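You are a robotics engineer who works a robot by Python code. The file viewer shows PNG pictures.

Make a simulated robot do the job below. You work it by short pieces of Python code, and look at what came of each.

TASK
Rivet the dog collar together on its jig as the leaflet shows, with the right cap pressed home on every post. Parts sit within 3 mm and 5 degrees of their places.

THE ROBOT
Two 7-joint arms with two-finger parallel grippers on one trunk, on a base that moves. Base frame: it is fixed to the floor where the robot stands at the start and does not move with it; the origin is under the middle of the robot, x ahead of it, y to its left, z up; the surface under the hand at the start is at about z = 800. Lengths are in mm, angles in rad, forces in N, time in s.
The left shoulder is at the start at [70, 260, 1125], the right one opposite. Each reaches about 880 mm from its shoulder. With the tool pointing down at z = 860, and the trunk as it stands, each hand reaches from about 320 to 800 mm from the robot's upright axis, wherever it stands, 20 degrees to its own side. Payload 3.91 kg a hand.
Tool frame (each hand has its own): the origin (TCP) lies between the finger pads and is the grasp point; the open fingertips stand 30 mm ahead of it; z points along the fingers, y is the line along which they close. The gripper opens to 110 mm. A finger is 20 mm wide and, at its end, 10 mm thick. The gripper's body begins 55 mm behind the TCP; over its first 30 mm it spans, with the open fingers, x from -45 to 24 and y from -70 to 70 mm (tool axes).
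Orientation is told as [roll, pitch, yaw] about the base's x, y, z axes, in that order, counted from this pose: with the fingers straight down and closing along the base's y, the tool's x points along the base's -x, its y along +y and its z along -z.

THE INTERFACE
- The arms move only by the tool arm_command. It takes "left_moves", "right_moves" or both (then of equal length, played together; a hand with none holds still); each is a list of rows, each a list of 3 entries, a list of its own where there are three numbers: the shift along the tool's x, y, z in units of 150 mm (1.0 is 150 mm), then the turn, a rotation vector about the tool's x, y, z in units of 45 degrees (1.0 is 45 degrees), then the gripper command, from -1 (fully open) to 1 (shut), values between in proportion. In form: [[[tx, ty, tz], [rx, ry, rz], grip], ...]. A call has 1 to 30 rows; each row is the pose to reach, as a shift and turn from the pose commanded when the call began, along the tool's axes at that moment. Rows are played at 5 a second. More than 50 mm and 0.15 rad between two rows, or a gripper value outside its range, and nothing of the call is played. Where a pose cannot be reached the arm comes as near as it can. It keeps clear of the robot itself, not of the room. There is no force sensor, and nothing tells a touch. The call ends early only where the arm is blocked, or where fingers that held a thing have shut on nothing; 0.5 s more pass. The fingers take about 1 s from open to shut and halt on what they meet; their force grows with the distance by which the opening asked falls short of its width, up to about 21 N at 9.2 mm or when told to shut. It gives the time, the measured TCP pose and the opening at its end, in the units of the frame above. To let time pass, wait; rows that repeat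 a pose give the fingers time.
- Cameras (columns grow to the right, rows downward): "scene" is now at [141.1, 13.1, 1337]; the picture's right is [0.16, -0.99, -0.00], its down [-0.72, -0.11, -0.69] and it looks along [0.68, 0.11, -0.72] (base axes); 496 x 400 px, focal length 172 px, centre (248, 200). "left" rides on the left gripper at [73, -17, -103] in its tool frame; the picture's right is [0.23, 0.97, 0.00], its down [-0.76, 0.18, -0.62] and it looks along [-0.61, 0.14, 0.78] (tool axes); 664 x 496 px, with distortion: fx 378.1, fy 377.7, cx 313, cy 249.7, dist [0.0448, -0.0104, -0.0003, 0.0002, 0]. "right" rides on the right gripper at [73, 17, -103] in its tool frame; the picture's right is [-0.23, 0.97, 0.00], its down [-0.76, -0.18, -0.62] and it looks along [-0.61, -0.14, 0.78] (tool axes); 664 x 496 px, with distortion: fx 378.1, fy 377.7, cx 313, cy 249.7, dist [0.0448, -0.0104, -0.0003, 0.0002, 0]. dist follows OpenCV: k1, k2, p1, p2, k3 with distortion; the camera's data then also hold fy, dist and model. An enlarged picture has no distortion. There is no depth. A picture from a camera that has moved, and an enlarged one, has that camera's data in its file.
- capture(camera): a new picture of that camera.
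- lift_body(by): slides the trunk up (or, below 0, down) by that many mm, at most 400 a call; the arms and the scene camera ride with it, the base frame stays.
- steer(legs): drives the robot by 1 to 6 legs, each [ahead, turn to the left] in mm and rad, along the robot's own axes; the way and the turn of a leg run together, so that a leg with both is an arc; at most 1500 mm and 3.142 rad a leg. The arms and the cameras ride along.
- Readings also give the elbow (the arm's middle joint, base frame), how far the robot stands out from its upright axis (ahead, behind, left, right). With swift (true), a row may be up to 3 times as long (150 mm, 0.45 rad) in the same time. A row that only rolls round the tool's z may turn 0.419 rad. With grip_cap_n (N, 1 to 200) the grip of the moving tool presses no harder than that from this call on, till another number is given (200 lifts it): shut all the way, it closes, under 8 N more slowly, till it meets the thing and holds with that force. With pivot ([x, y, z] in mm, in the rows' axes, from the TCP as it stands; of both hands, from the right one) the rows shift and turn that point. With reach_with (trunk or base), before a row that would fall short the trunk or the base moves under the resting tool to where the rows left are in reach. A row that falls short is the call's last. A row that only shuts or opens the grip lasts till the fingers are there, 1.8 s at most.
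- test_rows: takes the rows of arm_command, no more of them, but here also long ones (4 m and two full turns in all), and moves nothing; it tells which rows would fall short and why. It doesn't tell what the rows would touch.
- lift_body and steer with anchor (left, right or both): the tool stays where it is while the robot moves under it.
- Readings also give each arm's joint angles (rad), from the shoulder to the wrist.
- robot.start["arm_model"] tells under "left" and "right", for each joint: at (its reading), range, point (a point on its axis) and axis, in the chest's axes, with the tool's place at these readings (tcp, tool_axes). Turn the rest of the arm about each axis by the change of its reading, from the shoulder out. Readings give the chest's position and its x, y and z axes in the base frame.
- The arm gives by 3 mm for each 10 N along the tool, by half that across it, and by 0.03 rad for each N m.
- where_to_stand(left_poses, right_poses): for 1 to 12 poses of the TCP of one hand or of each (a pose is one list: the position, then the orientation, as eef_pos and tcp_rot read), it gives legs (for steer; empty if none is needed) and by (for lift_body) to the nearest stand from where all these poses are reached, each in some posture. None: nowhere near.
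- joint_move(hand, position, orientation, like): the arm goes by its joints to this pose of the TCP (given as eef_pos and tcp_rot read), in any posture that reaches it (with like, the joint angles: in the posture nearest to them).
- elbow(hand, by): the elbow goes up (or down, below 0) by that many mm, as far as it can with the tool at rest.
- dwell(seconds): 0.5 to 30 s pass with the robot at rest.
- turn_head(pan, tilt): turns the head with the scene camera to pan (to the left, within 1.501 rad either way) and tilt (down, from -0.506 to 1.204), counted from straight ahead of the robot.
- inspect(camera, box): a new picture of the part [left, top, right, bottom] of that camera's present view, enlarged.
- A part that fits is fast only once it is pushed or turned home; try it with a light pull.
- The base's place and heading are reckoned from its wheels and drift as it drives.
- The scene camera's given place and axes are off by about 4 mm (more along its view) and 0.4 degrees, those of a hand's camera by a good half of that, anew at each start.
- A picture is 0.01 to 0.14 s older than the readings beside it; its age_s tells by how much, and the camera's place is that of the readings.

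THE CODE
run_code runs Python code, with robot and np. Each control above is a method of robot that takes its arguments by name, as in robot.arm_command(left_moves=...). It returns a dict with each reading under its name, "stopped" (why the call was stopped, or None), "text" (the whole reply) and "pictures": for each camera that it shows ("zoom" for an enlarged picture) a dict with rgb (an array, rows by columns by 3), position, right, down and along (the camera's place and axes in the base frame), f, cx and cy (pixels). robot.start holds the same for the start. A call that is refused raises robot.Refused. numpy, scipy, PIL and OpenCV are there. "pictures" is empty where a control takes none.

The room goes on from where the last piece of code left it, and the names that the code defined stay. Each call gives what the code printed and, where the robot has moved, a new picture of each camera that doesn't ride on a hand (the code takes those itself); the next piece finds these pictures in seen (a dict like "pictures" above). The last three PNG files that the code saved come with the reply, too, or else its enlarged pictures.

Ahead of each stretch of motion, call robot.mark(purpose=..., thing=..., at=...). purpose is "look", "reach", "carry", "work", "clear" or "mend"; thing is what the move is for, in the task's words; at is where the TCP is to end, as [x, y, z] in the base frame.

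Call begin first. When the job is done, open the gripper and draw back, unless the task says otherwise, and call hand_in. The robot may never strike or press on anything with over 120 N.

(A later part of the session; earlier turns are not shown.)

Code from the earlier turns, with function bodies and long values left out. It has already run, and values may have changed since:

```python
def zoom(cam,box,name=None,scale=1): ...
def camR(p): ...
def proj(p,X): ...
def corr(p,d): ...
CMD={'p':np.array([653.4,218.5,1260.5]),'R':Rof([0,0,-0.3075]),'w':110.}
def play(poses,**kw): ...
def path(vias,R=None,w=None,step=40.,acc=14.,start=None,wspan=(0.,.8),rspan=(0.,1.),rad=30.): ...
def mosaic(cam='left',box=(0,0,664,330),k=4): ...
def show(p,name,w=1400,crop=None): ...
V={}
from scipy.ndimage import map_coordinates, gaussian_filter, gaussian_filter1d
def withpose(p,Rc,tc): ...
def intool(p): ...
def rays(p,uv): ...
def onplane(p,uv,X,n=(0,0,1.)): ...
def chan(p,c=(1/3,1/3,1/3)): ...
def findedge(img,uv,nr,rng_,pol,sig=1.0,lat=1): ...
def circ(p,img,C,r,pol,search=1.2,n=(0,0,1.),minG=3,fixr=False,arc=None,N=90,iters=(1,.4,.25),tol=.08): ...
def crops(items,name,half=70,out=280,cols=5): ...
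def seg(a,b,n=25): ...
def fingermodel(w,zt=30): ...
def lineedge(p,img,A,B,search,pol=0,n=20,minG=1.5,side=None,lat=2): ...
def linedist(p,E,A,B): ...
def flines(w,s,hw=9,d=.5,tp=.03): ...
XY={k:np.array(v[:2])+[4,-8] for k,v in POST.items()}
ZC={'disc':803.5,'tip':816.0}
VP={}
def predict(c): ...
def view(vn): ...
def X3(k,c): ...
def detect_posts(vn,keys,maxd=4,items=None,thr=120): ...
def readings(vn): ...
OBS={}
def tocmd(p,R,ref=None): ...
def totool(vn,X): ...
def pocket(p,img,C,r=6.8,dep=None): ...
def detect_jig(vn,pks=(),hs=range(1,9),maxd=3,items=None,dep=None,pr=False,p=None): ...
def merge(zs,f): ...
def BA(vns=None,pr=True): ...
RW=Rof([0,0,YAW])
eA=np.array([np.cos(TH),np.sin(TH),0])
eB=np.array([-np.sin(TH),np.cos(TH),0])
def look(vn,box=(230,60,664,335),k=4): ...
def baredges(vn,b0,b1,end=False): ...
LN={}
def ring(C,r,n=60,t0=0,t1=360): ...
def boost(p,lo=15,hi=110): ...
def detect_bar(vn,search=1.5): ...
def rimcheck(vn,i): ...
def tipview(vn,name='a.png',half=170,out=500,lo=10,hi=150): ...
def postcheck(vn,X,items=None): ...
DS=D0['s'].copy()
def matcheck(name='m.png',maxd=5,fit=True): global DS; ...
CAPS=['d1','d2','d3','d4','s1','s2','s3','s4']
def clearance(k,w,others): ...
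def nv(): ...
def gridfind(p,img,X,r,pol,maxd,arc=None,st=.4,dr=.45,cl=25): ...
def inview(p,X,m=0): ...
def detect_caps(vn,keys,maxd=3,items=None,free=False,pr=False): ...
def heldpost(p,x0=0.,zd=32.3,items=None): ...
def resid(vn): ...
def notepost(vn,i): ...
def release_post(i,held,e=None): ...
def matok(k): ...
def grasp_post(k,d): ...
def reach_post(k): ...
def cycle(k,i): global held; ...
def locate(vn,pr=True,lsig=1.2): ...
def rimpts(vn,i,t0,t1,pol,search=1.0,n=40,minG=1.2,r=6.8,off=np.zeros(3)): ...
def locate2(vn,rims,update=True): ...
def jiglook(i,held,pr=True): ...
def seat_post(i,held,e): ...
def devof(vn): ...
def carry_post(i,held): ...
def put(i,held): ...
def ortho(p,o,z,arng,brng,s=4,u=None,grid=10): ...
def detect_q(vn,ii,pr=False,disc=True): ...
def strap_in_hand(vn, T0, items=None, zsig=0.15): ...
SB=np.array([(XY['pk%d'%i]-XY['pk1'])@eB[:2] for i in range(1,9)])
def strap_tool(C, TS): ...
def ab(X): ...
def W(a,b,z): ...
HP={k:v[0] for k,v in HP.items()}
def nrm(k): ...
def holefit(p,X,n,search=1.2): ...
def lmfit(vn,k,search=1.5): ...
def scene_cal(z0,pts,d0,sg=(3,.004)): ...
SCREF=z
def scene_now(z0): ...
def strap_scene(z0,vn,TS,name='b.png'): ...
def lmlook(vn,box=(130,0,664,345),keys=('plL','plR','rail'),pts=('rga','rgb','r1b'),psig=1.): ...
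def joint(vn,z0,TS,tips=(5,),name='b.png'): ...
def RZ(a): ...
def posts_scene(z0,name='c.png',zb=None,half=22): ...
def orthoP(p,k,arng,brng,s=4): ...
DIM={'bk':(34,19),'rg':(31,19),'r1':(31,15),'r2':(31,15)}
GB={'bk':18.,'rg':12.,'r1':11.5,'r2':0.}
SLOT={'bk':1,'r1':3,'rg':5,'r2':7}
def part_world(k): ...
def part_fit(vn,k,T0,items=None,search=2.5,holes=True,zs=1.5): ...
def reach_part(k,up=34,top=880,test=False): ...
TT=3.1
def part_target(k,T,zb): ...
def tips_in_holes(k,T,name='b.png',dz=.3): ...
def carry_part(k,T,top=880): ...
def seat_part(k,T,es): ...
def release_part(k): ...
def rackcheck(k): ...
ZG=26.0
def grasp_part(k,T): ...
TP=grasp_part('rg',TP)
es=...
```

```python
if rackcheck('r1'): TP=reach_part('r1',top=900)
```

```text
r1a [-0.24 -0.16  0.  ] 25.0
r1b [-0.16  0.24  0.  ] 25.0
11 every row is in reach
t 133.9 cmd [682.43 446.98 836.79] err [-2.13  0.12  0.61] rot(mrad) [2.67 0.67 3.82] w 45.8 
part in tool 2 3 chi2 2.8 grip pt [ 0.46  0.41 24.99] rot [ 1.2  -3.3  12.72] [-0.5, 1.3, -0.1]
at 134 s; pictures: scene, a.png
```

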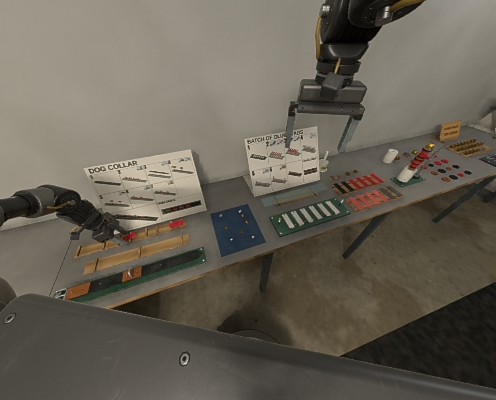

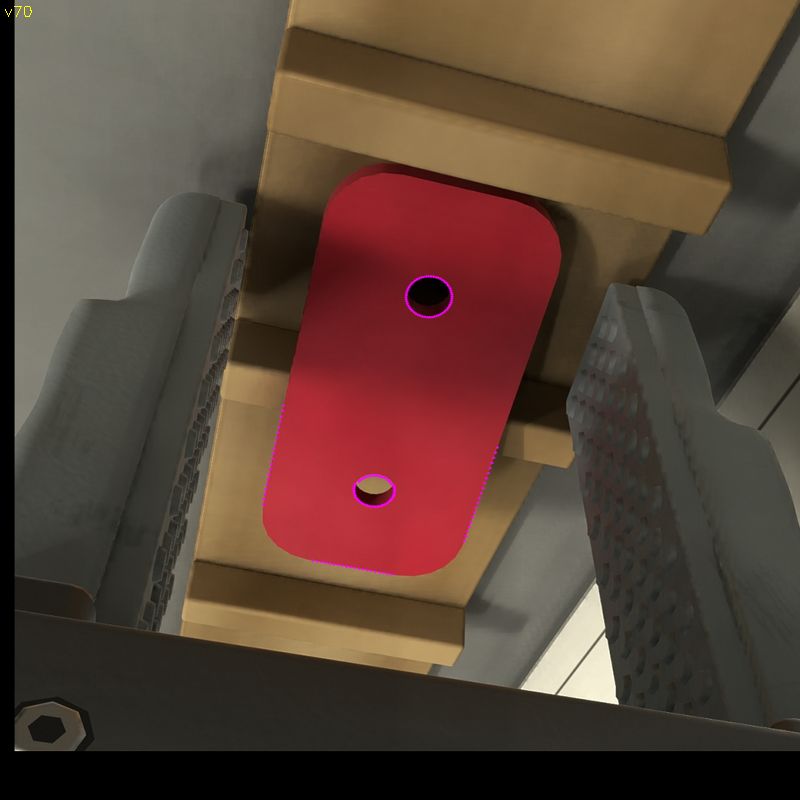

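```python
STEADY=np.array([.6,-.2,.3])
def do_part(k,TP,top=882):
    TP=grasp_part(k,TP)
    if TP is None: return TP,False
    vn,es=carry_part(k,TP,top=top); part_fit(vn,k,TP,search=.8,zs=.3)
    if any(e is None or np.linalg.norm(e[:2])>1.5 for e in es): return TP,es
    if seat_part(k,TP,es)<2: return TP,False
    release_part(k); return TP,True
TP,ok=do_part('r1',TP); print(ok)
```

```text
t 135.4 cmd [682.71 447.2  837.37] err [-2.41 -0.4   0.03] rot(mrad) [3.44 1.84 4.56] w 29.6 
part in tool 2 2 chi2 1.0 grip pt [ 0.23 -0.3  25.59] rot [ 2.08 -4.51  8.19] [1.0, 0.2]
t 138.2 cmd [491.32 449.2  861.75] err [-1.62  1.3   2.55] rot(mrad) [-0.81  1.01  4.59] w 29.6 
tip 0 minus hole bottom [-0.21  0.28  0.3 ] 1.0
tip 1 minus hole bottom [-0.23  0.06  0.3 ] 0.69
part in tool 2 2 chi2 0.5 grip pt [ 0.24 -0.3  25.64] rot [ 2.57 -4.09  8.1 ] [0.6, -0.5]
down 6.314107713362546
t 139.1 cmd [491.48 449.05 855.44] err [-1.58 -0.15  1.16] rot(mrad) [-0.81  1.01  2.59] w 29.6 
tip - hole [-0.49  0.49  0.  ] 1.0
tip - hole [-0.5   0.28  0.  ] 0.94
t 139.7 cmd [491.48 449.05 855.44] err [-1.48 -0.25  0.76] rot(mrad) [-0.81  1.01  4.59] w 43.6 
True
at 140 s; pictures: scene, c.png, a.png, b.png
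```

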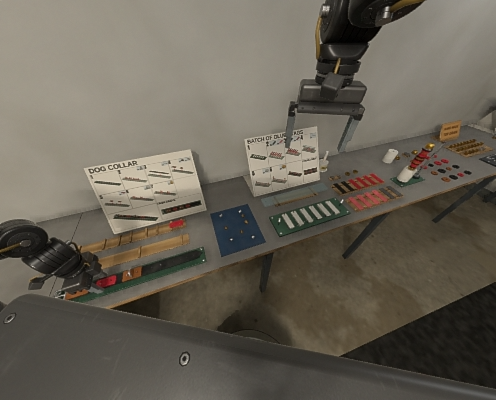

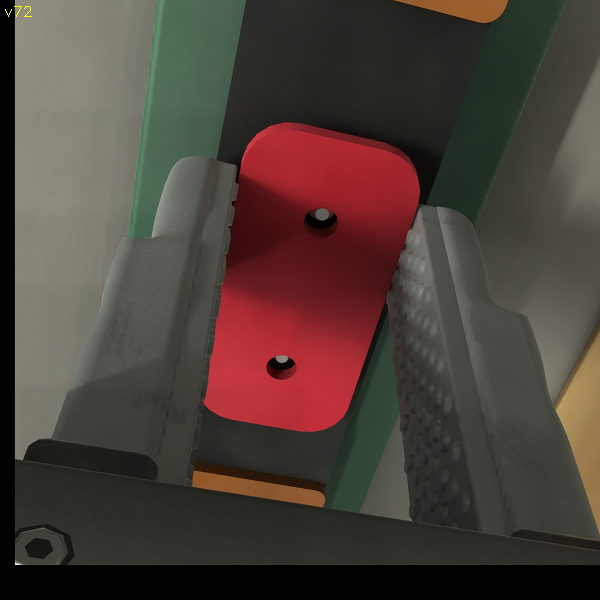

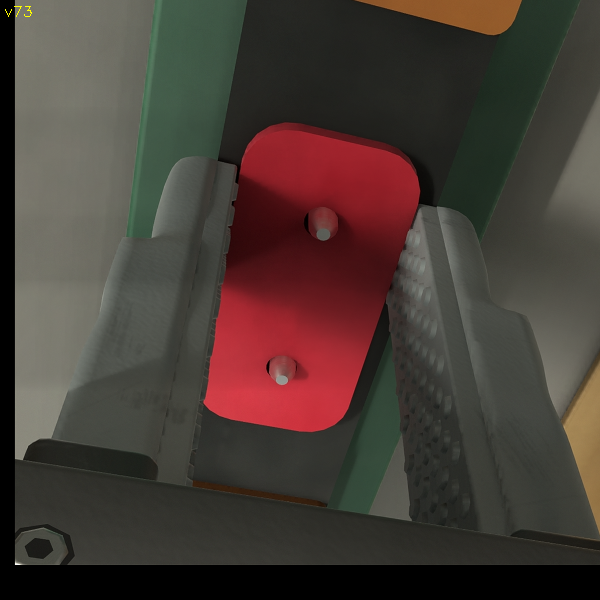

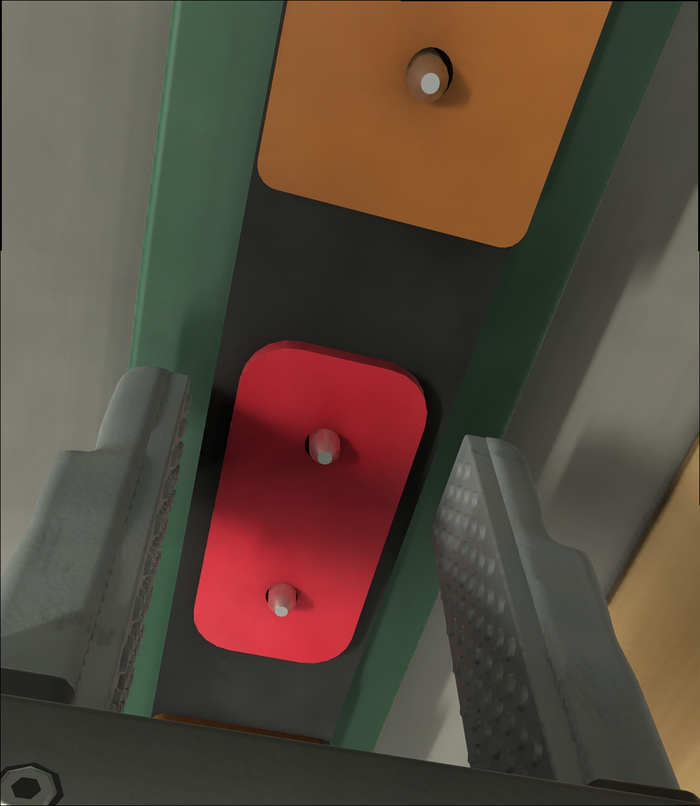

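```python
GB['r2']=3.; ok=False
if rackcheck('r2'):
    TP=reach_part('r2',top=892)
    if TP is not None and np.abs(TP[0]@[GB['r2'],0,0]+TP[1]-[0,0,ZG]).max()<2:
        STEADY=np.array([.8,.1,.4]); TP,ok=do_part('r2',TP)
print(ok)
```

```text
r2a [-0.63 -0.08  0.  ] 25.0
r2b [-0.63 -0.08  0.  ] 25.0
14 every row is in reach
t 142.9 cmd [728.36 234.05 841.5 ] err [-2.16 -1.85 -0.5 ] rot(mrad) [3.13 1.73 1.58] w 43.6 
part in tool 2 5 chi2 0.3 grip pt [ 0.31 -0.62 25.84] rot [-0.22  0.73  2.55] [0.2, 0.2, -0.3, 0.1, -0.0]
t 144.0 cmd [727.87 233.95 841.5 ] err [-1.87 -2.25 -0.2 ] rot(mrad) [2.73 3.7  3.58] w 29.4 
part in tool 2 4 chi2 0.2 grip pt [ 0.19 -0.14 26.1 ] rot [-0.11  1.24 -0.72] [0.3, -0.1, 0.2, -0.1]
t 146.7 cmd [526.33 274.53 862.5 ] err [-3.43 -1.33 -0.  ] rot(mrad) [6.42 4.33 2.51] w 29.1 
tip 0 minus hole bottom [0.06 0.08 0.2 ] 1.0
tip 1 minus hole bottom [-0.16  0.07  0.2 ] 0.75
part in tool 2 4 chi2 0.3 grip pt [ 0.24 -0.13 26.05] rot [-0.16  1.1  -1.04] [0.6, -0.1, 0.1, -0.2]
down 6.825647221316785
t 147.8 cmd [526.39 274.5  855.68] err [-1.59 -1.    0.62] rot(mrad) [6.82 2.37 2.51] w 29.1 
tip - hole [ 0.39 -0.37  0.  ] 0.89
tip - hole [ 0.23 -0.33  0.  ] 1.0
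t 148.6 cmd [526.39 274.5  855.68] err [-2.89 -1.3   0.32] rot(mrad) [6.42 4.33 2.51] w 44.0 
True
at 149 s; pictures: scene, c.png, a.png, b.png
```

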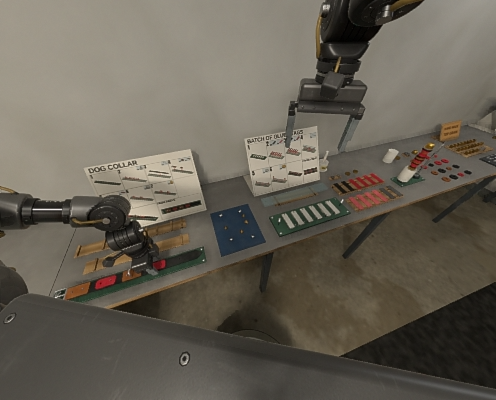

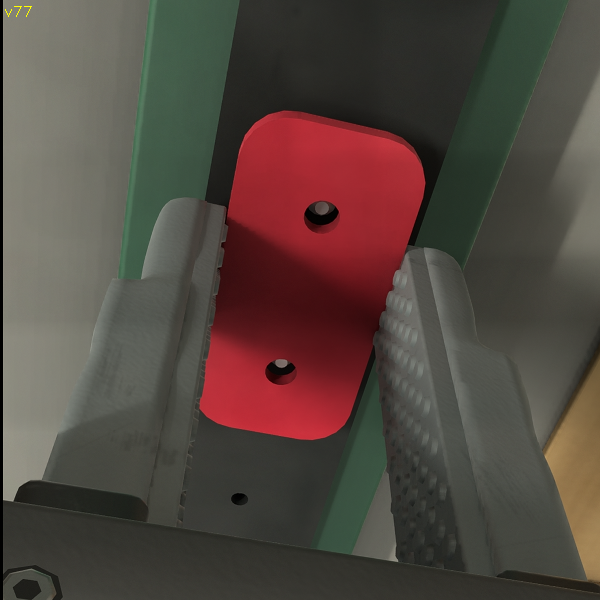

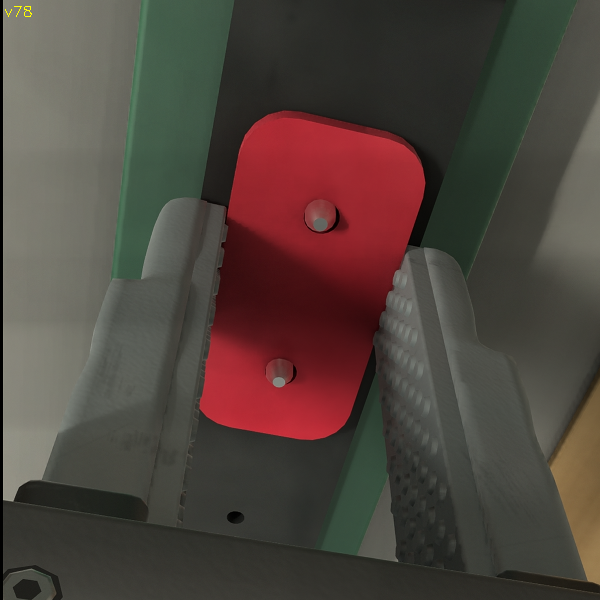

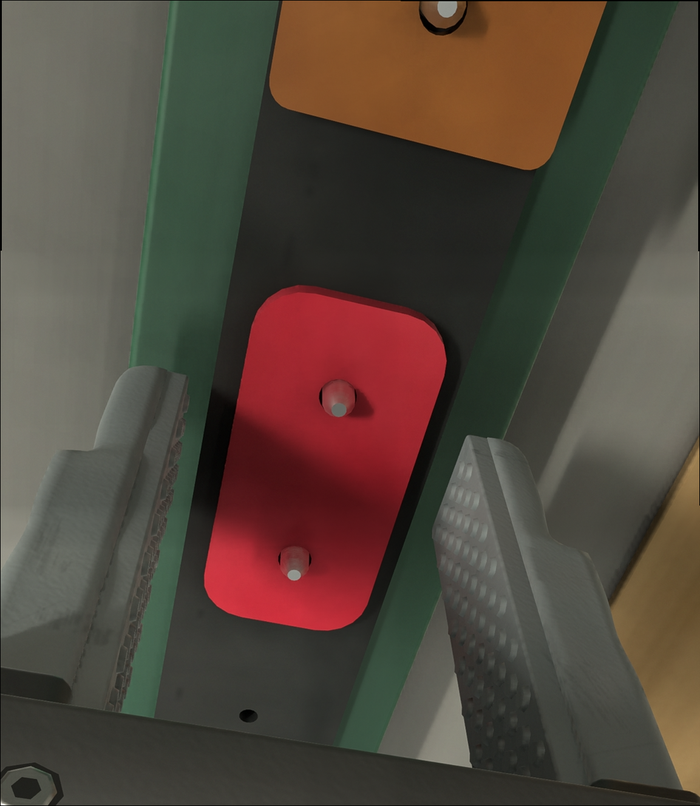

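```python
for k,v in {'d1':[611.28,-17.84],'d2':[610.76,-113.59],'d3':[762.34,-72.37],'d4':[750.65,22.52]}.items(): XY[k]=np.array(v)+[-1.0,-.2]
def capcheck():
    global DS
    z0=zoom('scene',[197,196,279,262]); z=corr(z0,DS); m=(chan(z,(1,0,-1))>-4)&(chan(z,(1,0,0))>55); out={}
    for k in CAPS:
        X=np.r_[XY[k],811.0]; c=proj(z,X)[0]; yy,xx=np.nonzero(m); s=np.hypot(xx+.5-c[0],yy+.5-c[1])<14
        out[k]=(onplane(z,[[xx[s].mean()+.5,yy[s].mean()+.5]],X)[0]-X)[:2].round(1) if s.sum()>120 else None
    print(out); crops([(z,np.array([248,200.]),np.vstack([proj(z,ring(X3(k,'ssh'),10,14)) for k in CAPS]),'')],'m.png',200,500); return out
ZCAP=31.3
def matdev(k): return np.array([.2+.005*(XY[k][0]-585),.1,.35+.005*(XY[k][0]-585)])
def cap_in_tool(p,k,zb,x0=0.,y0=0.,maxd=2.5,items=None):
    q=intool(p); img=chan(q,(1,0,0)); arc=lambda t:np.abs(t)>100
    C,sc=gridfind(q,img,np.array([x0,y0,zb-5.35]),7.05,-1,maxd,arc,st=.25); f=circ(q,img,C,7.05,-1,.5,arc=arc,fixr=True,N=120,minG=1.5)
    b=circ(q,gaussian_filter(chan(q,(0,.3,.7)),1),f['C']+[0,0,5.35],7.05,-1 if k[0]=='d' else 1,1.0,arc=lambda t:np.abs(t)>125,fixr=True,N=160,minG=.4) if f else None
    g=circ(q,img,f['C']-[0,0,10.08],1.24,-1,.6,N=36,tol=.05,fixr=True,minG=1.) if f and k[0]=='s' else None
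    print('cap: shoulder',f and f['C'],f and round(f['q'],2),'score',round(sc),'bottom',b and b['C'],b and round(b['q'],2),'tip',g and g['C'])
    if items is not None: items.append((q,proj(q,[0,0,28])[0],np.vstack([o['E'] for o in (f,b,g) if o]) if f else None,k))
    return f,b,g,sc
def reach_cap(k,top=895,w=22):
    X=np.r_[XY[k],ZC['mat']+ZCAP]; robot.mark(purpose='reach',thing='dome cap' if k[0]=='d' else 'spike cap',at=X.round().tolist())
    p,R=tocmd(X-matdev(k),RW)
    r=play(path([np.r_[CMD['p'][:2],top],np.r_[p[:2],top-8],p+[0,0,1.5]],R,w,step=46,acc=12,rad=24,wspan=(.1,.6))+[(p,R,w)])
    vn=nv(); look(vn,(258,145,368,227),6); items=[]; f,b,g,sc=cap_in_tool(V[vn],k,ZCAP,items=items); crops(items,'a.png',240,500)
    return f['C'] if (f and f['q']>.6 and sc>12 and not r['stopped']) else None
o=capcheck()
if o['d1'] is not None and np.abs(o['d1']).max()<2: d=reach_cap('d1')
```

```text
{'d1': array([-0.3,  0.3]), 'd2': array([-0.6,  0.4]), 'd3': array([-0.7,  0.1]), 'd4': array([-0.9, -0. ]), 's1': array([-0.9, -0. ]), 's2': array([-0.7, -0. ]), 's3': array([-1. ,  0.1]), 's4': array([-1.1, -0.1])}
t 151.7 cmd [612.37 -16.98 835.45] err [-2.57 -0.72 -1.35] rot(mrad) [ 1.48 -2.68  2.79] w 22.4 
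cap: shoulder [-0.14 -0.22 25.95] 1.0 score 25 bottom [ 0.12 -0.28 31.3 ] 1.0 tip None
at 152 s; pictures: scene, m.png, a.png
```

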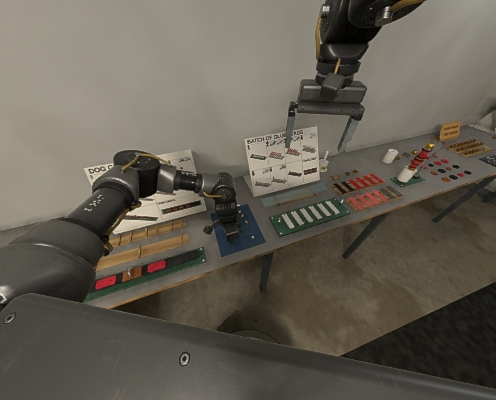

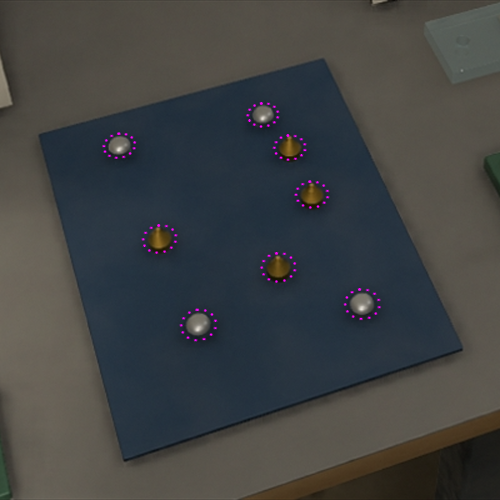

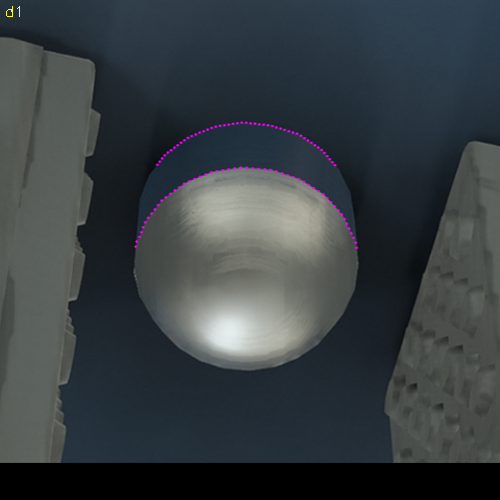

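```python
def matlook(k):
    vn=nv(); look(vn,(0,0,664,345)); detect_caps(vn,[c for c in CAPS if c[0]=='s' and c!=k]); locate(vn); return vn,totool(vn,X3(k,'mat'))[2]
def grasp_cap(k,d):
    vn,zb=matlook(k); sh=np.array([d[0]*.7 if abs(d[0])>1.2 else 0,d[1]*.7 if abs(d[1])>.7 else 0,(zb-ZCAP)*.8 if abs(zb-ZCAP)>.55 else 0]); print('bottom z',zb,'shift',sh); p=CMD['p']+RW@sh
    r=play(([(p,CMD['R'],CMD['w'])] if np.any(sh) else [])+[(p,CMD['R'],0.)],grip_cap_n=200)
    vn,zb=matlook(k); items=[]; f,b,g,sc=cap_in_tool(mosaic(box=(258,145,368,227),k=6),k,zb,items=items); crops(items,'a.png',240,400)
    if not(12<r['left_gripper_width']<15): return None
    CAPS.remove(k); return f['C']+[.25 if k[0]=='d' else 0,0,5.35]
ZL_=ZC['pk']+4+TT; PART={1:'bk',2:'bk',3:'r1',4:'r1',5:'rg',6:'rg',7:'r2',8:'r2'}; CAPPED=[]
def strap_lines(vn,search=1.5):
    p=view(vn); R,t=VP[vn] if vn in VP else predict(V[vn]['cmd']); b=ab(t)[1]; L=[]
    for a,sd in ((-34.64,-eA),(34.03,eA)):
        A,B=W(a,b+5,809.5),W(a,min(b+50,45),809.5); E=lineedge(p,chan(p,(1,0,0)),A,B,search,1,side=sd,minG=.8)
        if len(E)>8: L.append((E,A,B))
    return L
def findtip(p,X,maxd=1.8):
    im=chan(p,(0,.3,.7)); C,sc=gridfind(p,im,X,1.16,-1,maxd,st=.1,dr=.15,cl=8); return circ(p,im,C,1.16,-1,.25,N=36,fixr=True,tol=.05,minG=.8)
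def carry_cap(k,i,held,top=895,short=6.,high=7.):
    X=X3('pk%d'%i,'qt')+[0,0,high]-short*eB-RW@held; robot.mark(purpose='carry',thing='dome cap' if k[0]=='d' else 'spike cap',at=(np.r_[XY['pk%d'%i],ZL_]-RW@held).round().tolist())
    p,R=tocmd(X-STEADY,RW)
    r=play(path([np.r_[CMD['p'][:2],top-8],np.r_[(p-short*eB)[:2],top+6],p+[0,0,1.5]],R,step=46,acc=11,rad=22)+[(p,R,0.)])
    vn=nv(); look(vn,(180,20,470,265)); R_,t_=predict(CMD); t_=t_+STEADY; q=intool(V[vn]); items=[]
    f,b,g,sc=cap_in_tool(V[vn],k,held[2],held[0],held[1],1.,items); tip=findtip(q,R_.T@(X3('pk%d'%i,'qt')-t_))
    e=tip['C']-held; print('tip - cap',e,round(tip['q'],2)); crops([(q,proj(q,[8,0,35])[0],np.vstack([items[0][2],tip['E']]),vn)],'b.png',260,600)
    return vn,(e if tip['q']>.6 else None)
STEADY=np.array([.5,-.5,.3])
held=grasp_cap('d1',d); print(held)
if held is not None: vn,e=carry_cap('d1',1,held)
```

```text
v81 n 3 0 chi2 1.6 dev [ 0.56  0.14  0.08 -0.34 -3.59  2.49] rdg [-0.73 -4.39  2.58] pose [610.51 -18.   835.32]
bottom z 30.8998279837715 shift [0 0 0]
t 152.4 cmd [612.37 -16.98 835.45] err [-2.17 -0.82 -1.05] rot(mrad) [ 1.28 -1.7   2.79] w 13.1 
v82 n 2 0 chi2 1.5 dev [ 0.55  0.4   0.42 -0.02 -2.88  3.85] rdg [ 0.09 -3.39  4.1 ] pose [610.51 -17.74 835.67]
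cap: shoulder [-0.37 -0.   25.9 ] 0.75 score 19 bottom [-0.08 -0.   31.25] 0.92 tip None
[-0.12 -0.   31.25]
t 156.5 cmd [474.54 531.52 870.85] err [-1.64  0.78 -0.95] rot(mrad) [ 1.28 -1.7   2.79] w 13.1 
cap: shoulder [-0.36 -0.66 25.9 ] 0.3 score 4 bottom [-0.06 -0.01 31.25] 0.94 tip None
tip - cap [ 7.43 -0.11  7.  ] 0.83
at 157 s; pictures: scene, a.png, b.png
```

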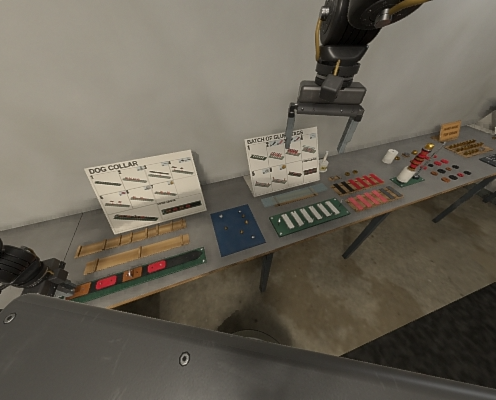

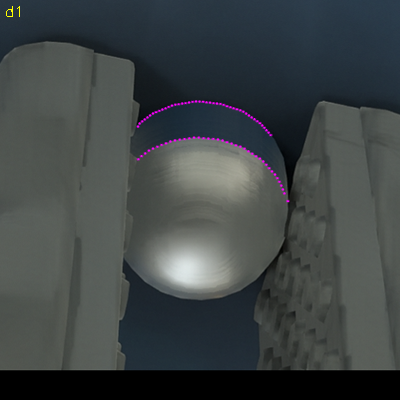

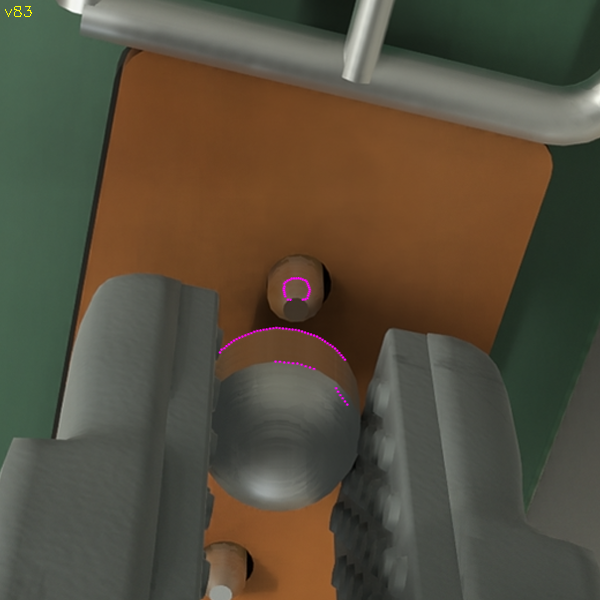

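```python
def findtip(p,X,maxd=1.8):
    a=p['rgb'].astype(np.float32); im=100*(a[...,0]-a[...,2])/(a[...,0]+a[...,2]+10)
    C,sc=gridfind(p,im,X,1.16,1,maxd,st=.1,dr=.2,cl=8); return circ(p,im,C,1.16,1,.3,N=36,fixr=True,tol=.06,minG=.5)
# rack board edges from the well-located strap views
for vn_ in ('g3','g4','g5','g6'):
    p=view(vn_); o=[]
    for a,sd,b0,b1 in ((73.5,-eA,-185,-150),(127.5,eA,-185,-150),(-34.64,-eA,-190,-150),(34.03,eA,-190,-150)):
        z=802 if a>50 else 809.5; E=lineedge(p,chan(p,(1,0,-1) if a>50 else (1,0,0)),W(a,b0,z),W(a,b1,z),4 if a>50 else 1.5,-1 if a>50 else 1,side=sd,minG=.8)
        o.append(ab(onplane(p,E,W(0,0,z)))[[0,-1],0] if len(E)>5 else None)
    print(vn_,o)
look('c1',(180,0,664,265)); R_,t_=predict(CMD); VP['c1']=(R_,t_+STEADY); p=view('c1'); tip=findtip(p,X3('pk1','qt')); print(ab(tip['C']),tip['q'])
crops([(p,tip['uv'],tip['E'],'')],'b.png',60,300); show(V['c1'],'a.png',1200)
```

```text
g3 [None, array([126.08, 126.08]), array([-33.72, -33.68]), None]
g4 [array([73.25, 73.27]), array([126.62, 126.64]), array([-34.48, -34.49]), array([33.82, 33.93])]
g5 [array([73.26, 73.28]), array([126.67, 126.71]), array([-34.49, -34.45]), array([33.83, 33.9 ])]
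g6 [array([73.36, 73.42]), array([126.85, 126.92]), array([-34.63, -34.56]), array([33.89, 34.02])]
[  0.41  -0.69 833.81] 0.6666666666666666
at 157 s; pictures: b.png, a.png
```

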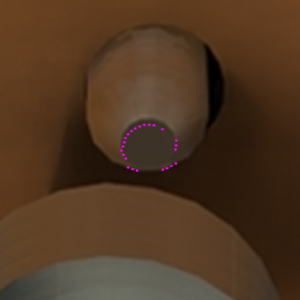

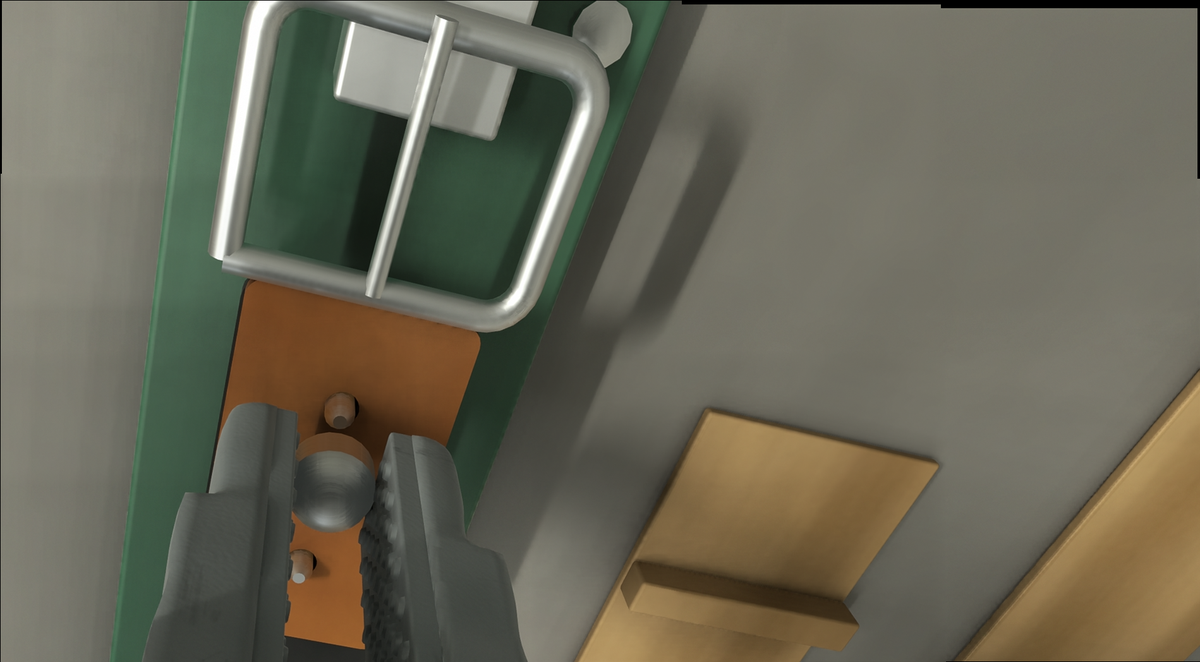

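```python
XL=[]; TIP={}
def side_lines(vn,search):
    p=view(vn); b=ab(VP[vn][1])[1]; L=[]
    for a,z,sd,ch,pol,b0,b1 in ((-34.55,809.5,-eA,(1,0,0),1,b-40,min(b+50,45)),(33.92,809.5,eA,(1,0,0),1,b+5,min(b+50,45)),(73.3,802,-eA,(1,0,-1),-1,b-55,min(b+50,0)),(126.7,802,eA,(1,0,-1),-1,b-70,min(b+30,0))):
        A,B=W(a,b0,z),W(a,b1,z); E=lineedge(p,chan(p,ch),A,B,search,pol,side=sd,minG=.8,n=40)
        if len(E)>14: L.append((E,A,B))
    return L
def xl_fit(vn,l,search):
    p=view(vn); return lineedge(p,chan(p,l['ch']),l['A'],l['B'],search,l['pol'],side=l['sd'],minG=.8),l['A'],l['B']
def capedge(vn,held):
    q=intool(V[vn]); t=np.radians(np.linspace(-25,40,24)); U=np.c_[np.cos(t),np.sin(t),0*t]
    uv=proj(q,held+7.05*U); nr=proj(q,held+7.15*U)-uv; nr/=np.linalg.norm(nr,axis=1)[:,None]
    E,g=findedge(chan(q),uv,nr,11,0); Q=onplane(q,E,held); return float(np.median(Q[:,0]-np.sqrt(7.05**2-(Q[:,1]-held[1])**2))-held[0]),E
def caplook(i,held,first=False,guess=None,name='b.png'):
    global XL
    vn=nv(); look(vn,(180,0,664,335)); R_,t_=predict(CMD); VP[vn]=(R_,t_+STEADY if guess is None else guess); V[vn]['psig']=1. if first else np.array([1.5,1.5,6.])
    for it,sr in enumerate((2.5,.8)):
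        LN[vn]=side_lines(vn,sr)
        if first:
            tip=findtip(view(vn),X3('pk%d'%i,'qt'),1.8 if it==0 else .6); tip['rd']=0; tip['sig']=5.; OBS[vn]['pk%d'%i,'qt']=tip
        else: LN[vn]+=[o for o in [xl_fit(vn,l,sr) for l in XL if l['static'] or not any(m['static'] for m in XL) and l['x']] if len(o[0])>8]
        locate(vn,pr=it,lsig=.8)
    p=view(vn); b=SB[i-1]
    if first:
        TIP[i]=onplane(p,tip['uv'],X3('pk%d'%i,'qt'))[0]; print('tip',ab(TIP[i])-[0,b,0],round(tip['q'],2)); XL=[]; k=PART[i]; c=(SB[SLOT[k]-1]+SB[SLOT[k]])/2; L_,Wd=DIM[k]
        cand=[dict(A=W(92,bb,812.8),B=W(120,bb,812.8),ch=(1,0,0),pol=0,sd=-eB,static=True,x=True) for bb in (-39.5,-199,-369) if -88<bb-b<50]
        cand+=[dict(A=W(Wd,b+9,ZL_),B=W(Wd,max(b+14,c+L_-8),ZL_),ch=(1,-1,0),pol=-1,sd=eA,static=False,x=False)] if (i%2==0 or k=='bk') else []
        if k!='bk': cand+=[dict(A=W(-6,c+L_,ZL_),B=W(6,c+L_,ZL_),ch=(1,0,0),pol=-1,sd=eB,static=False,x=True)]
        for l in cand:
            E,A,B=xl_fit(vn,l,2.5 if l['static'] else .9)
            if len(E)>12:
                Q=onplane(p,E,A); m=Q.mean(0); u=np.linalg.svd(Q-m)[2][0]; u*=np.sign(u@(B-A)); l['A'],l['B']=m+u*((A-m)@u),m+u*((B-m)@u); XL.append(l)
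        print('anchors',[(l['static'],ab((l['A']+l['B'])/2)[:2].round(2).tolist()) for l in XL])
    R,t=VP[vn]; C=ab(R@held+t); e=ab(TIP[i])-C; slip,E=capedge(vn,held); lo=[]
    for l in XL:
        if not l['static']:
            o=xl_fit(vn,l,1.2); lo.append(round(float(((onplane(p,o[0],l['A'])-l['A']/2-l['B']/2)@l['sd']).mean()),2) if len(o[0]) else None)
    print('  tip - cap (a,b)',e[:2],' cap above leather %.2f'%(C[2]-ZL_),' edge shift in hand %.2f'%slip,' leather edges',lo)
    q=intool(V[vn]); crops([(q,proj(q,[8,0,33])[0],np.vstack([E]+([tip['E']] if first else [])),vn)],name,260,520)
    return vn,e,C[2]-ZL_
def engage(e,h,depth=2.5):
    p=CMD['p']+e[0]*eA+e[1]*eB; dz=h-(ZC['qt']-ZL_)
    return play([(CMD['p']*.3+p*.7-[0,0,dz*.35],CMD['R'],0.),(p-[0,0,dz-2],CMD['R'],0.),(p-[0,0,dz],CMD['R'],0.),(p-[0,0,dz+depth*.6],CMD['R'],0.),(p-[0,0,dz+depth],CMD['R'],0.)])
vn,e,h=caplook(1,held,True,name='a.png')
if abs(e[0])<2 and 4<e[1]<8: engage(e,h); vn,e,h=caplook(1,held)
```

```text
v84 n 1 4 chi2 3.3 dev [-0.38 -0.2  -0.22 -0.76 -4.19  3.39] rdg [-0.84 -4.17  2.75] pose [472.24 530.21 871.53]
tip [ -0.3    0.03 833.81] 0.64
anchors [(True, [106.0, -39.4]), (False, [18.81, 11.5])]
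  tip - cap (a,b) [0.37 5.61]  cap above leather 10.85  edge shift in hand 0.07  leather edges [0.0]
t 157.7 cmd [473.8  537.1  861.87] err [-1.3   0.2   0.93] rot(mrad) [ 1.28 -1.7   2.79] w 13.1 
v85 n 0 5 chi2 0.9 dev [-0.13 -0.74  0.1  -0.88 -3.53  3.8 ] rdg [-0.87 -3.14  3.53] pose [471.73 535.27 862.89]
  tip - cap (a,b) [-0.11  0.56]  cap above leather 2.21  edge shift in hand 0.07  leather edges [-0.02]
at 158 s; pictures: scene, a.png, b.png
```

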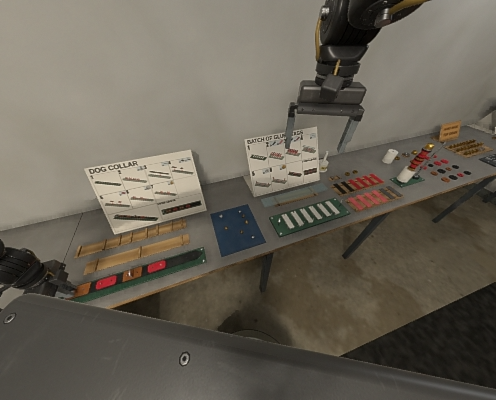

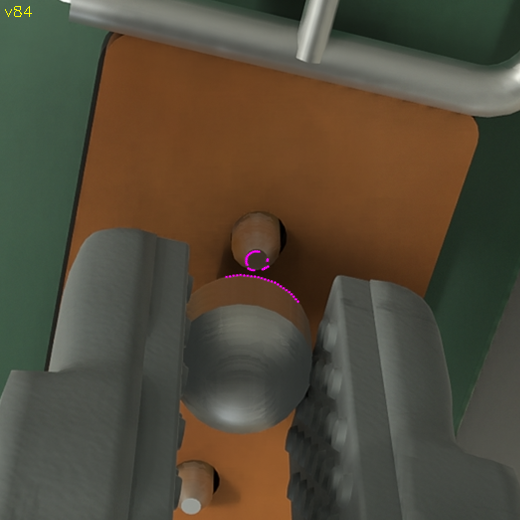

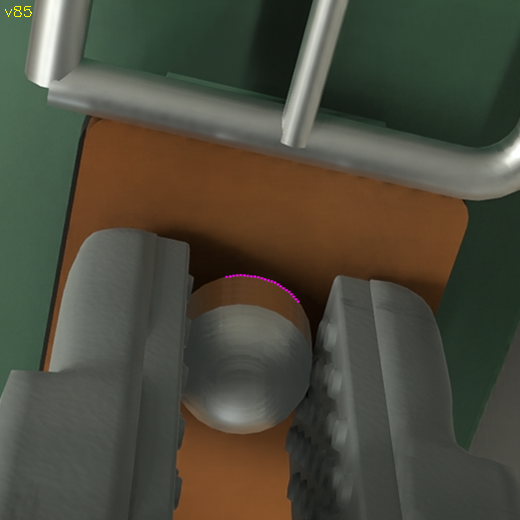

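```python
robot.mark(purpose='work',thing='dome cap',at=[472,536,861])
P0c=CMD['p']+.8*(e[0]*eA+e[1]*eB); seat=P0c-[0,0,h]; true_seat=VP[vn][1]+.8*(e[0]*eA+e[1]*eB)-[0,0,h]
r=play([(P0c-[0,0,h*.4],CMD['R'],0.),(seat,CMD['R'],0.),(seat-[0,0,2],CMD['R'],0.),(seat-[0,0,4],CMD['R'],0.)])
vn,e,h=caplook(1,held,guess=true_seat)
```

```text
t 158.8 cmd [473.62 537.52 855.66] err [-1.72 -1.12  3.74] rot(mrad) [ 4.82 -4.04  4.79] w 13.1 
v86 n 0 5 chi2 1.7 dev [-0.31 -1.17  3.41  1.86 -5.78  4.41] rdg [ 2.08 -5.65  4.09] pose [471.37 535.27 859.99]
  tip - cap (a,b) [0.16 0.41]  cap above leather -0.68  edge shift in hand -0.02  leather edges [-0.02]
at 159 s; pictures: scene, b.png
```

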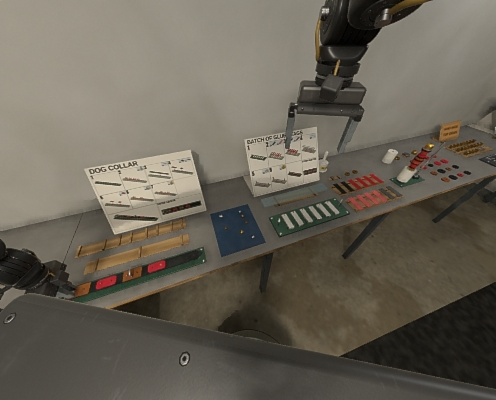

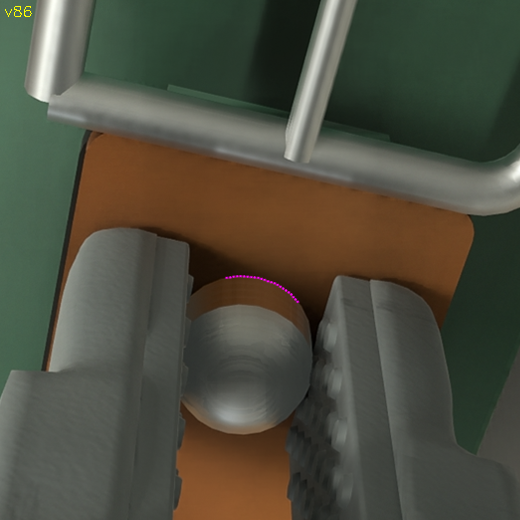

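```python
r=play([(seat-[0,0,6.5],CMD['R'],0.),(seat-[0,0,9],CMD['R'],0.)])
vn,e,h=caplook(1,held,guess=VP[vn][1])
```

```text
t 159.3 cmd [473.62 537.52 850.66] err [-1.62 -1.12  8.24] rot(mrad) [ 4.82 -4.04  4.79] w 13.2 
v87 n 0 5 chi2 3.0 dev [-0.3  -1.2   7.89  1.88 -5.68  4.45] rdg [ 2.08 -5.51  4.11] pose [471.38 535.25 859.47]
  tip - cap (a,b) [0.16 0.43]  cap above leather -1.21  edge shift in hand -0.29  leather edges [-0.01]
at 159 s; pictures: scene, b.png
```

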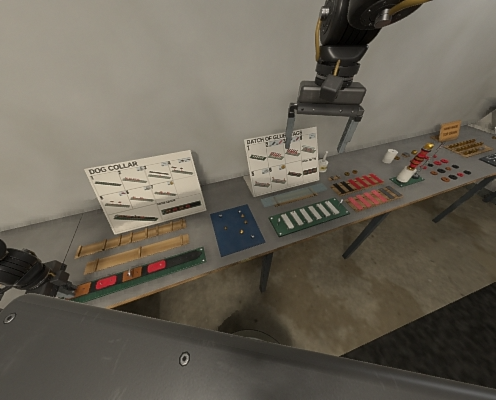

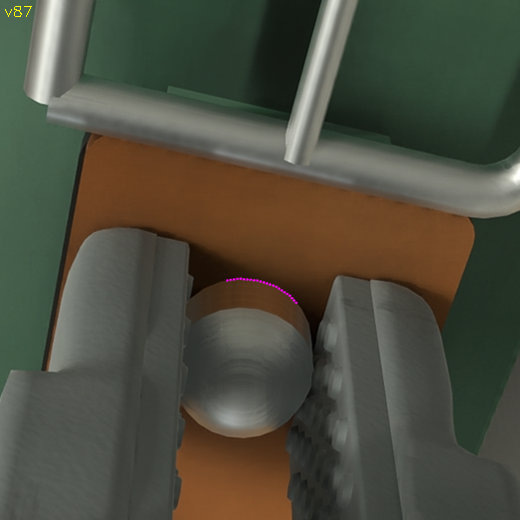

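```python
vpress=vn; pc=CMD['p']+[0,0,devof(vn)[2]]
r=play([(pc-[0,0,3],CMD['R'],0.),(pc,CMD['R'],0.),(pc+[0,0,1.3],CMD['R'],0.)])
vn,e,h=caplook(1,held,guess=VP[vn][1]+[0,0,1.3])
def pair(v1,v2,name='a.png'):
    q1,q2=intool(V[v1]),intool(V[v2]); q=dict(q1); g1,g2=chan(q1),chan(q2); g2*=g1.mean()/g2.mean(); q['rgb']=np.clip(np.dstack([g1,g2,g2])*1.8,0,255).astype(np.uint8); crops([(q,proj(q,[18,0,33])[0],None,'')],name,420,840)
pair(vpress,vn)
```

```text
t 160.4 cmd [473.62 537.52 859.85] err [-2.62 -0.82  1.25] rot(mrad) [ 2.26 -1.51  0.79] w 13.1 
v88 n 0 5 chi2 1.5 dev [ 0.17 -0.46  0.54 -0.07 -4.45  3.14] rdg [ 0.26 -3.78  1.83] pose [471.86 535.97 861.31]
  tip - cap (a,b) [-0.4  -0.13]  cap above leather 0.63  edge shift in hand -0.26  leather edges [0.78]
at 160 s; pictures: scene, b.png, a.png
```

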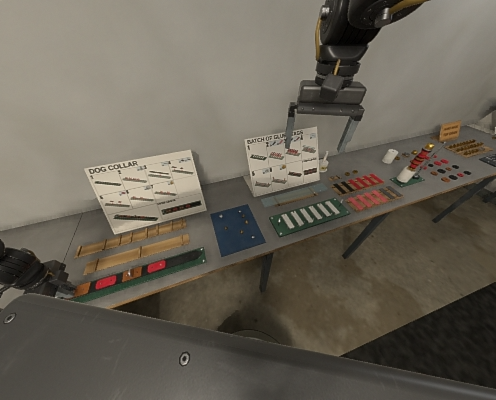

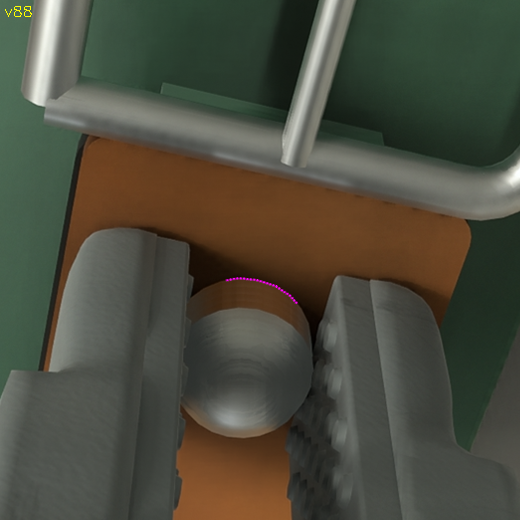

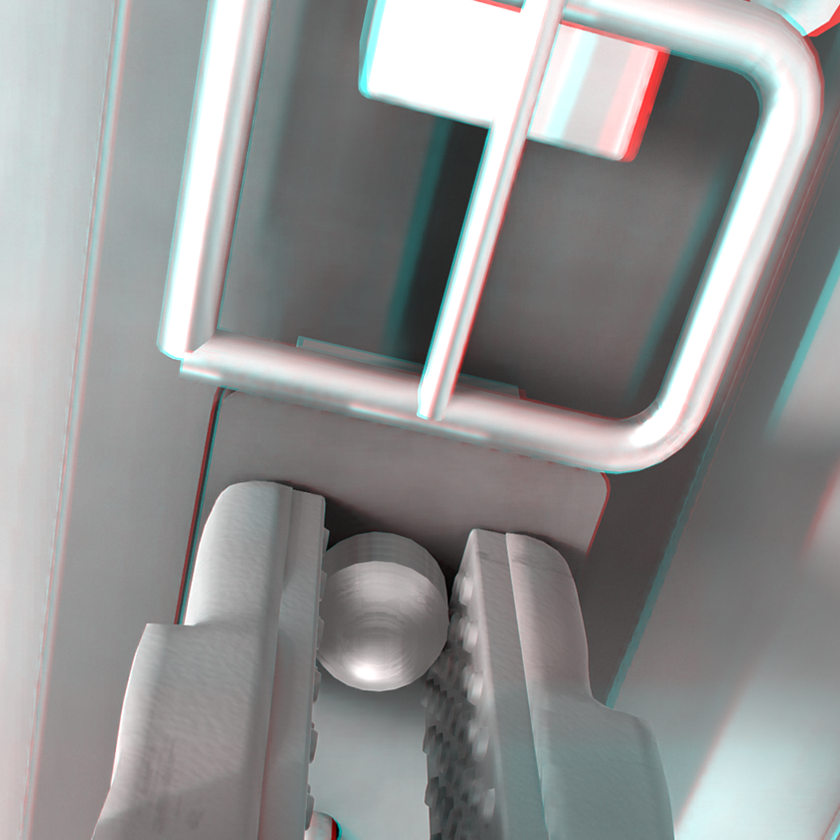

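```python
r=play([(pc-[0,0,.6],CMD['R'],0.)])
robot.mark(purpose='clear',thing='dome cap',at=[472,536,895])
r=play([(CMD['p'],CMD['R'],22.)])
vn,e,h=caplook(1,held,guess=VP[vn][1]-[0,0,1.8]); vrel1=vn
p=view(vn); f=circ(p,chan(p),np.r_[TIP[1][:2],ZL_-.5],7.05,0,.8,arc=lambda t:np.abs(t)>110,fixr=True,N=120,minG=.8); print('cap',ab(f['C']),f['q'])
zoom('scene',[45,255,127,321],'c.png',2); o=capcheck()
```

```text
t 160.9 cmd [473.62 537.52 857.95] err [-3.22  1.28  1.05] rot(mrad) [ 2.26 -1.51  0.79] w 13.1 
t 161.6 cmd [473.62 537.52 857.95] err [-3.32  1.28  0.85] rot(mrad) [ 4.22 -1.11  0.79] w 22.1 
v89 n 0 5 chi2 1.1 dev [-0.36 -0.39  0.62  1.08 -3.18  3.7 ] rdg [ 1.45 -2.82  2.6 ] pose [471.32 536.05 859.49]
  tip - cap (a,b) [ 0.14 -0.35]  cap above leather -1.19  edge shift in hand -0.55  leather edges [-0.89]
cap [ -0.44   0.16 828.93] 1.0
{'d2': array([-0.7,  0.4]), 'd3': array([-0.7,  0.2]), 'd4': array([-0.7,  0.1]), 's1': array([-1. ,  0.3]), 's2': array([-0.9,  0.3]), 's3': array([-1.1,  0.3]), 's4': array([-1., -0.])}
at 162 s; pictures: scene, b.png, c.png, m.png
```

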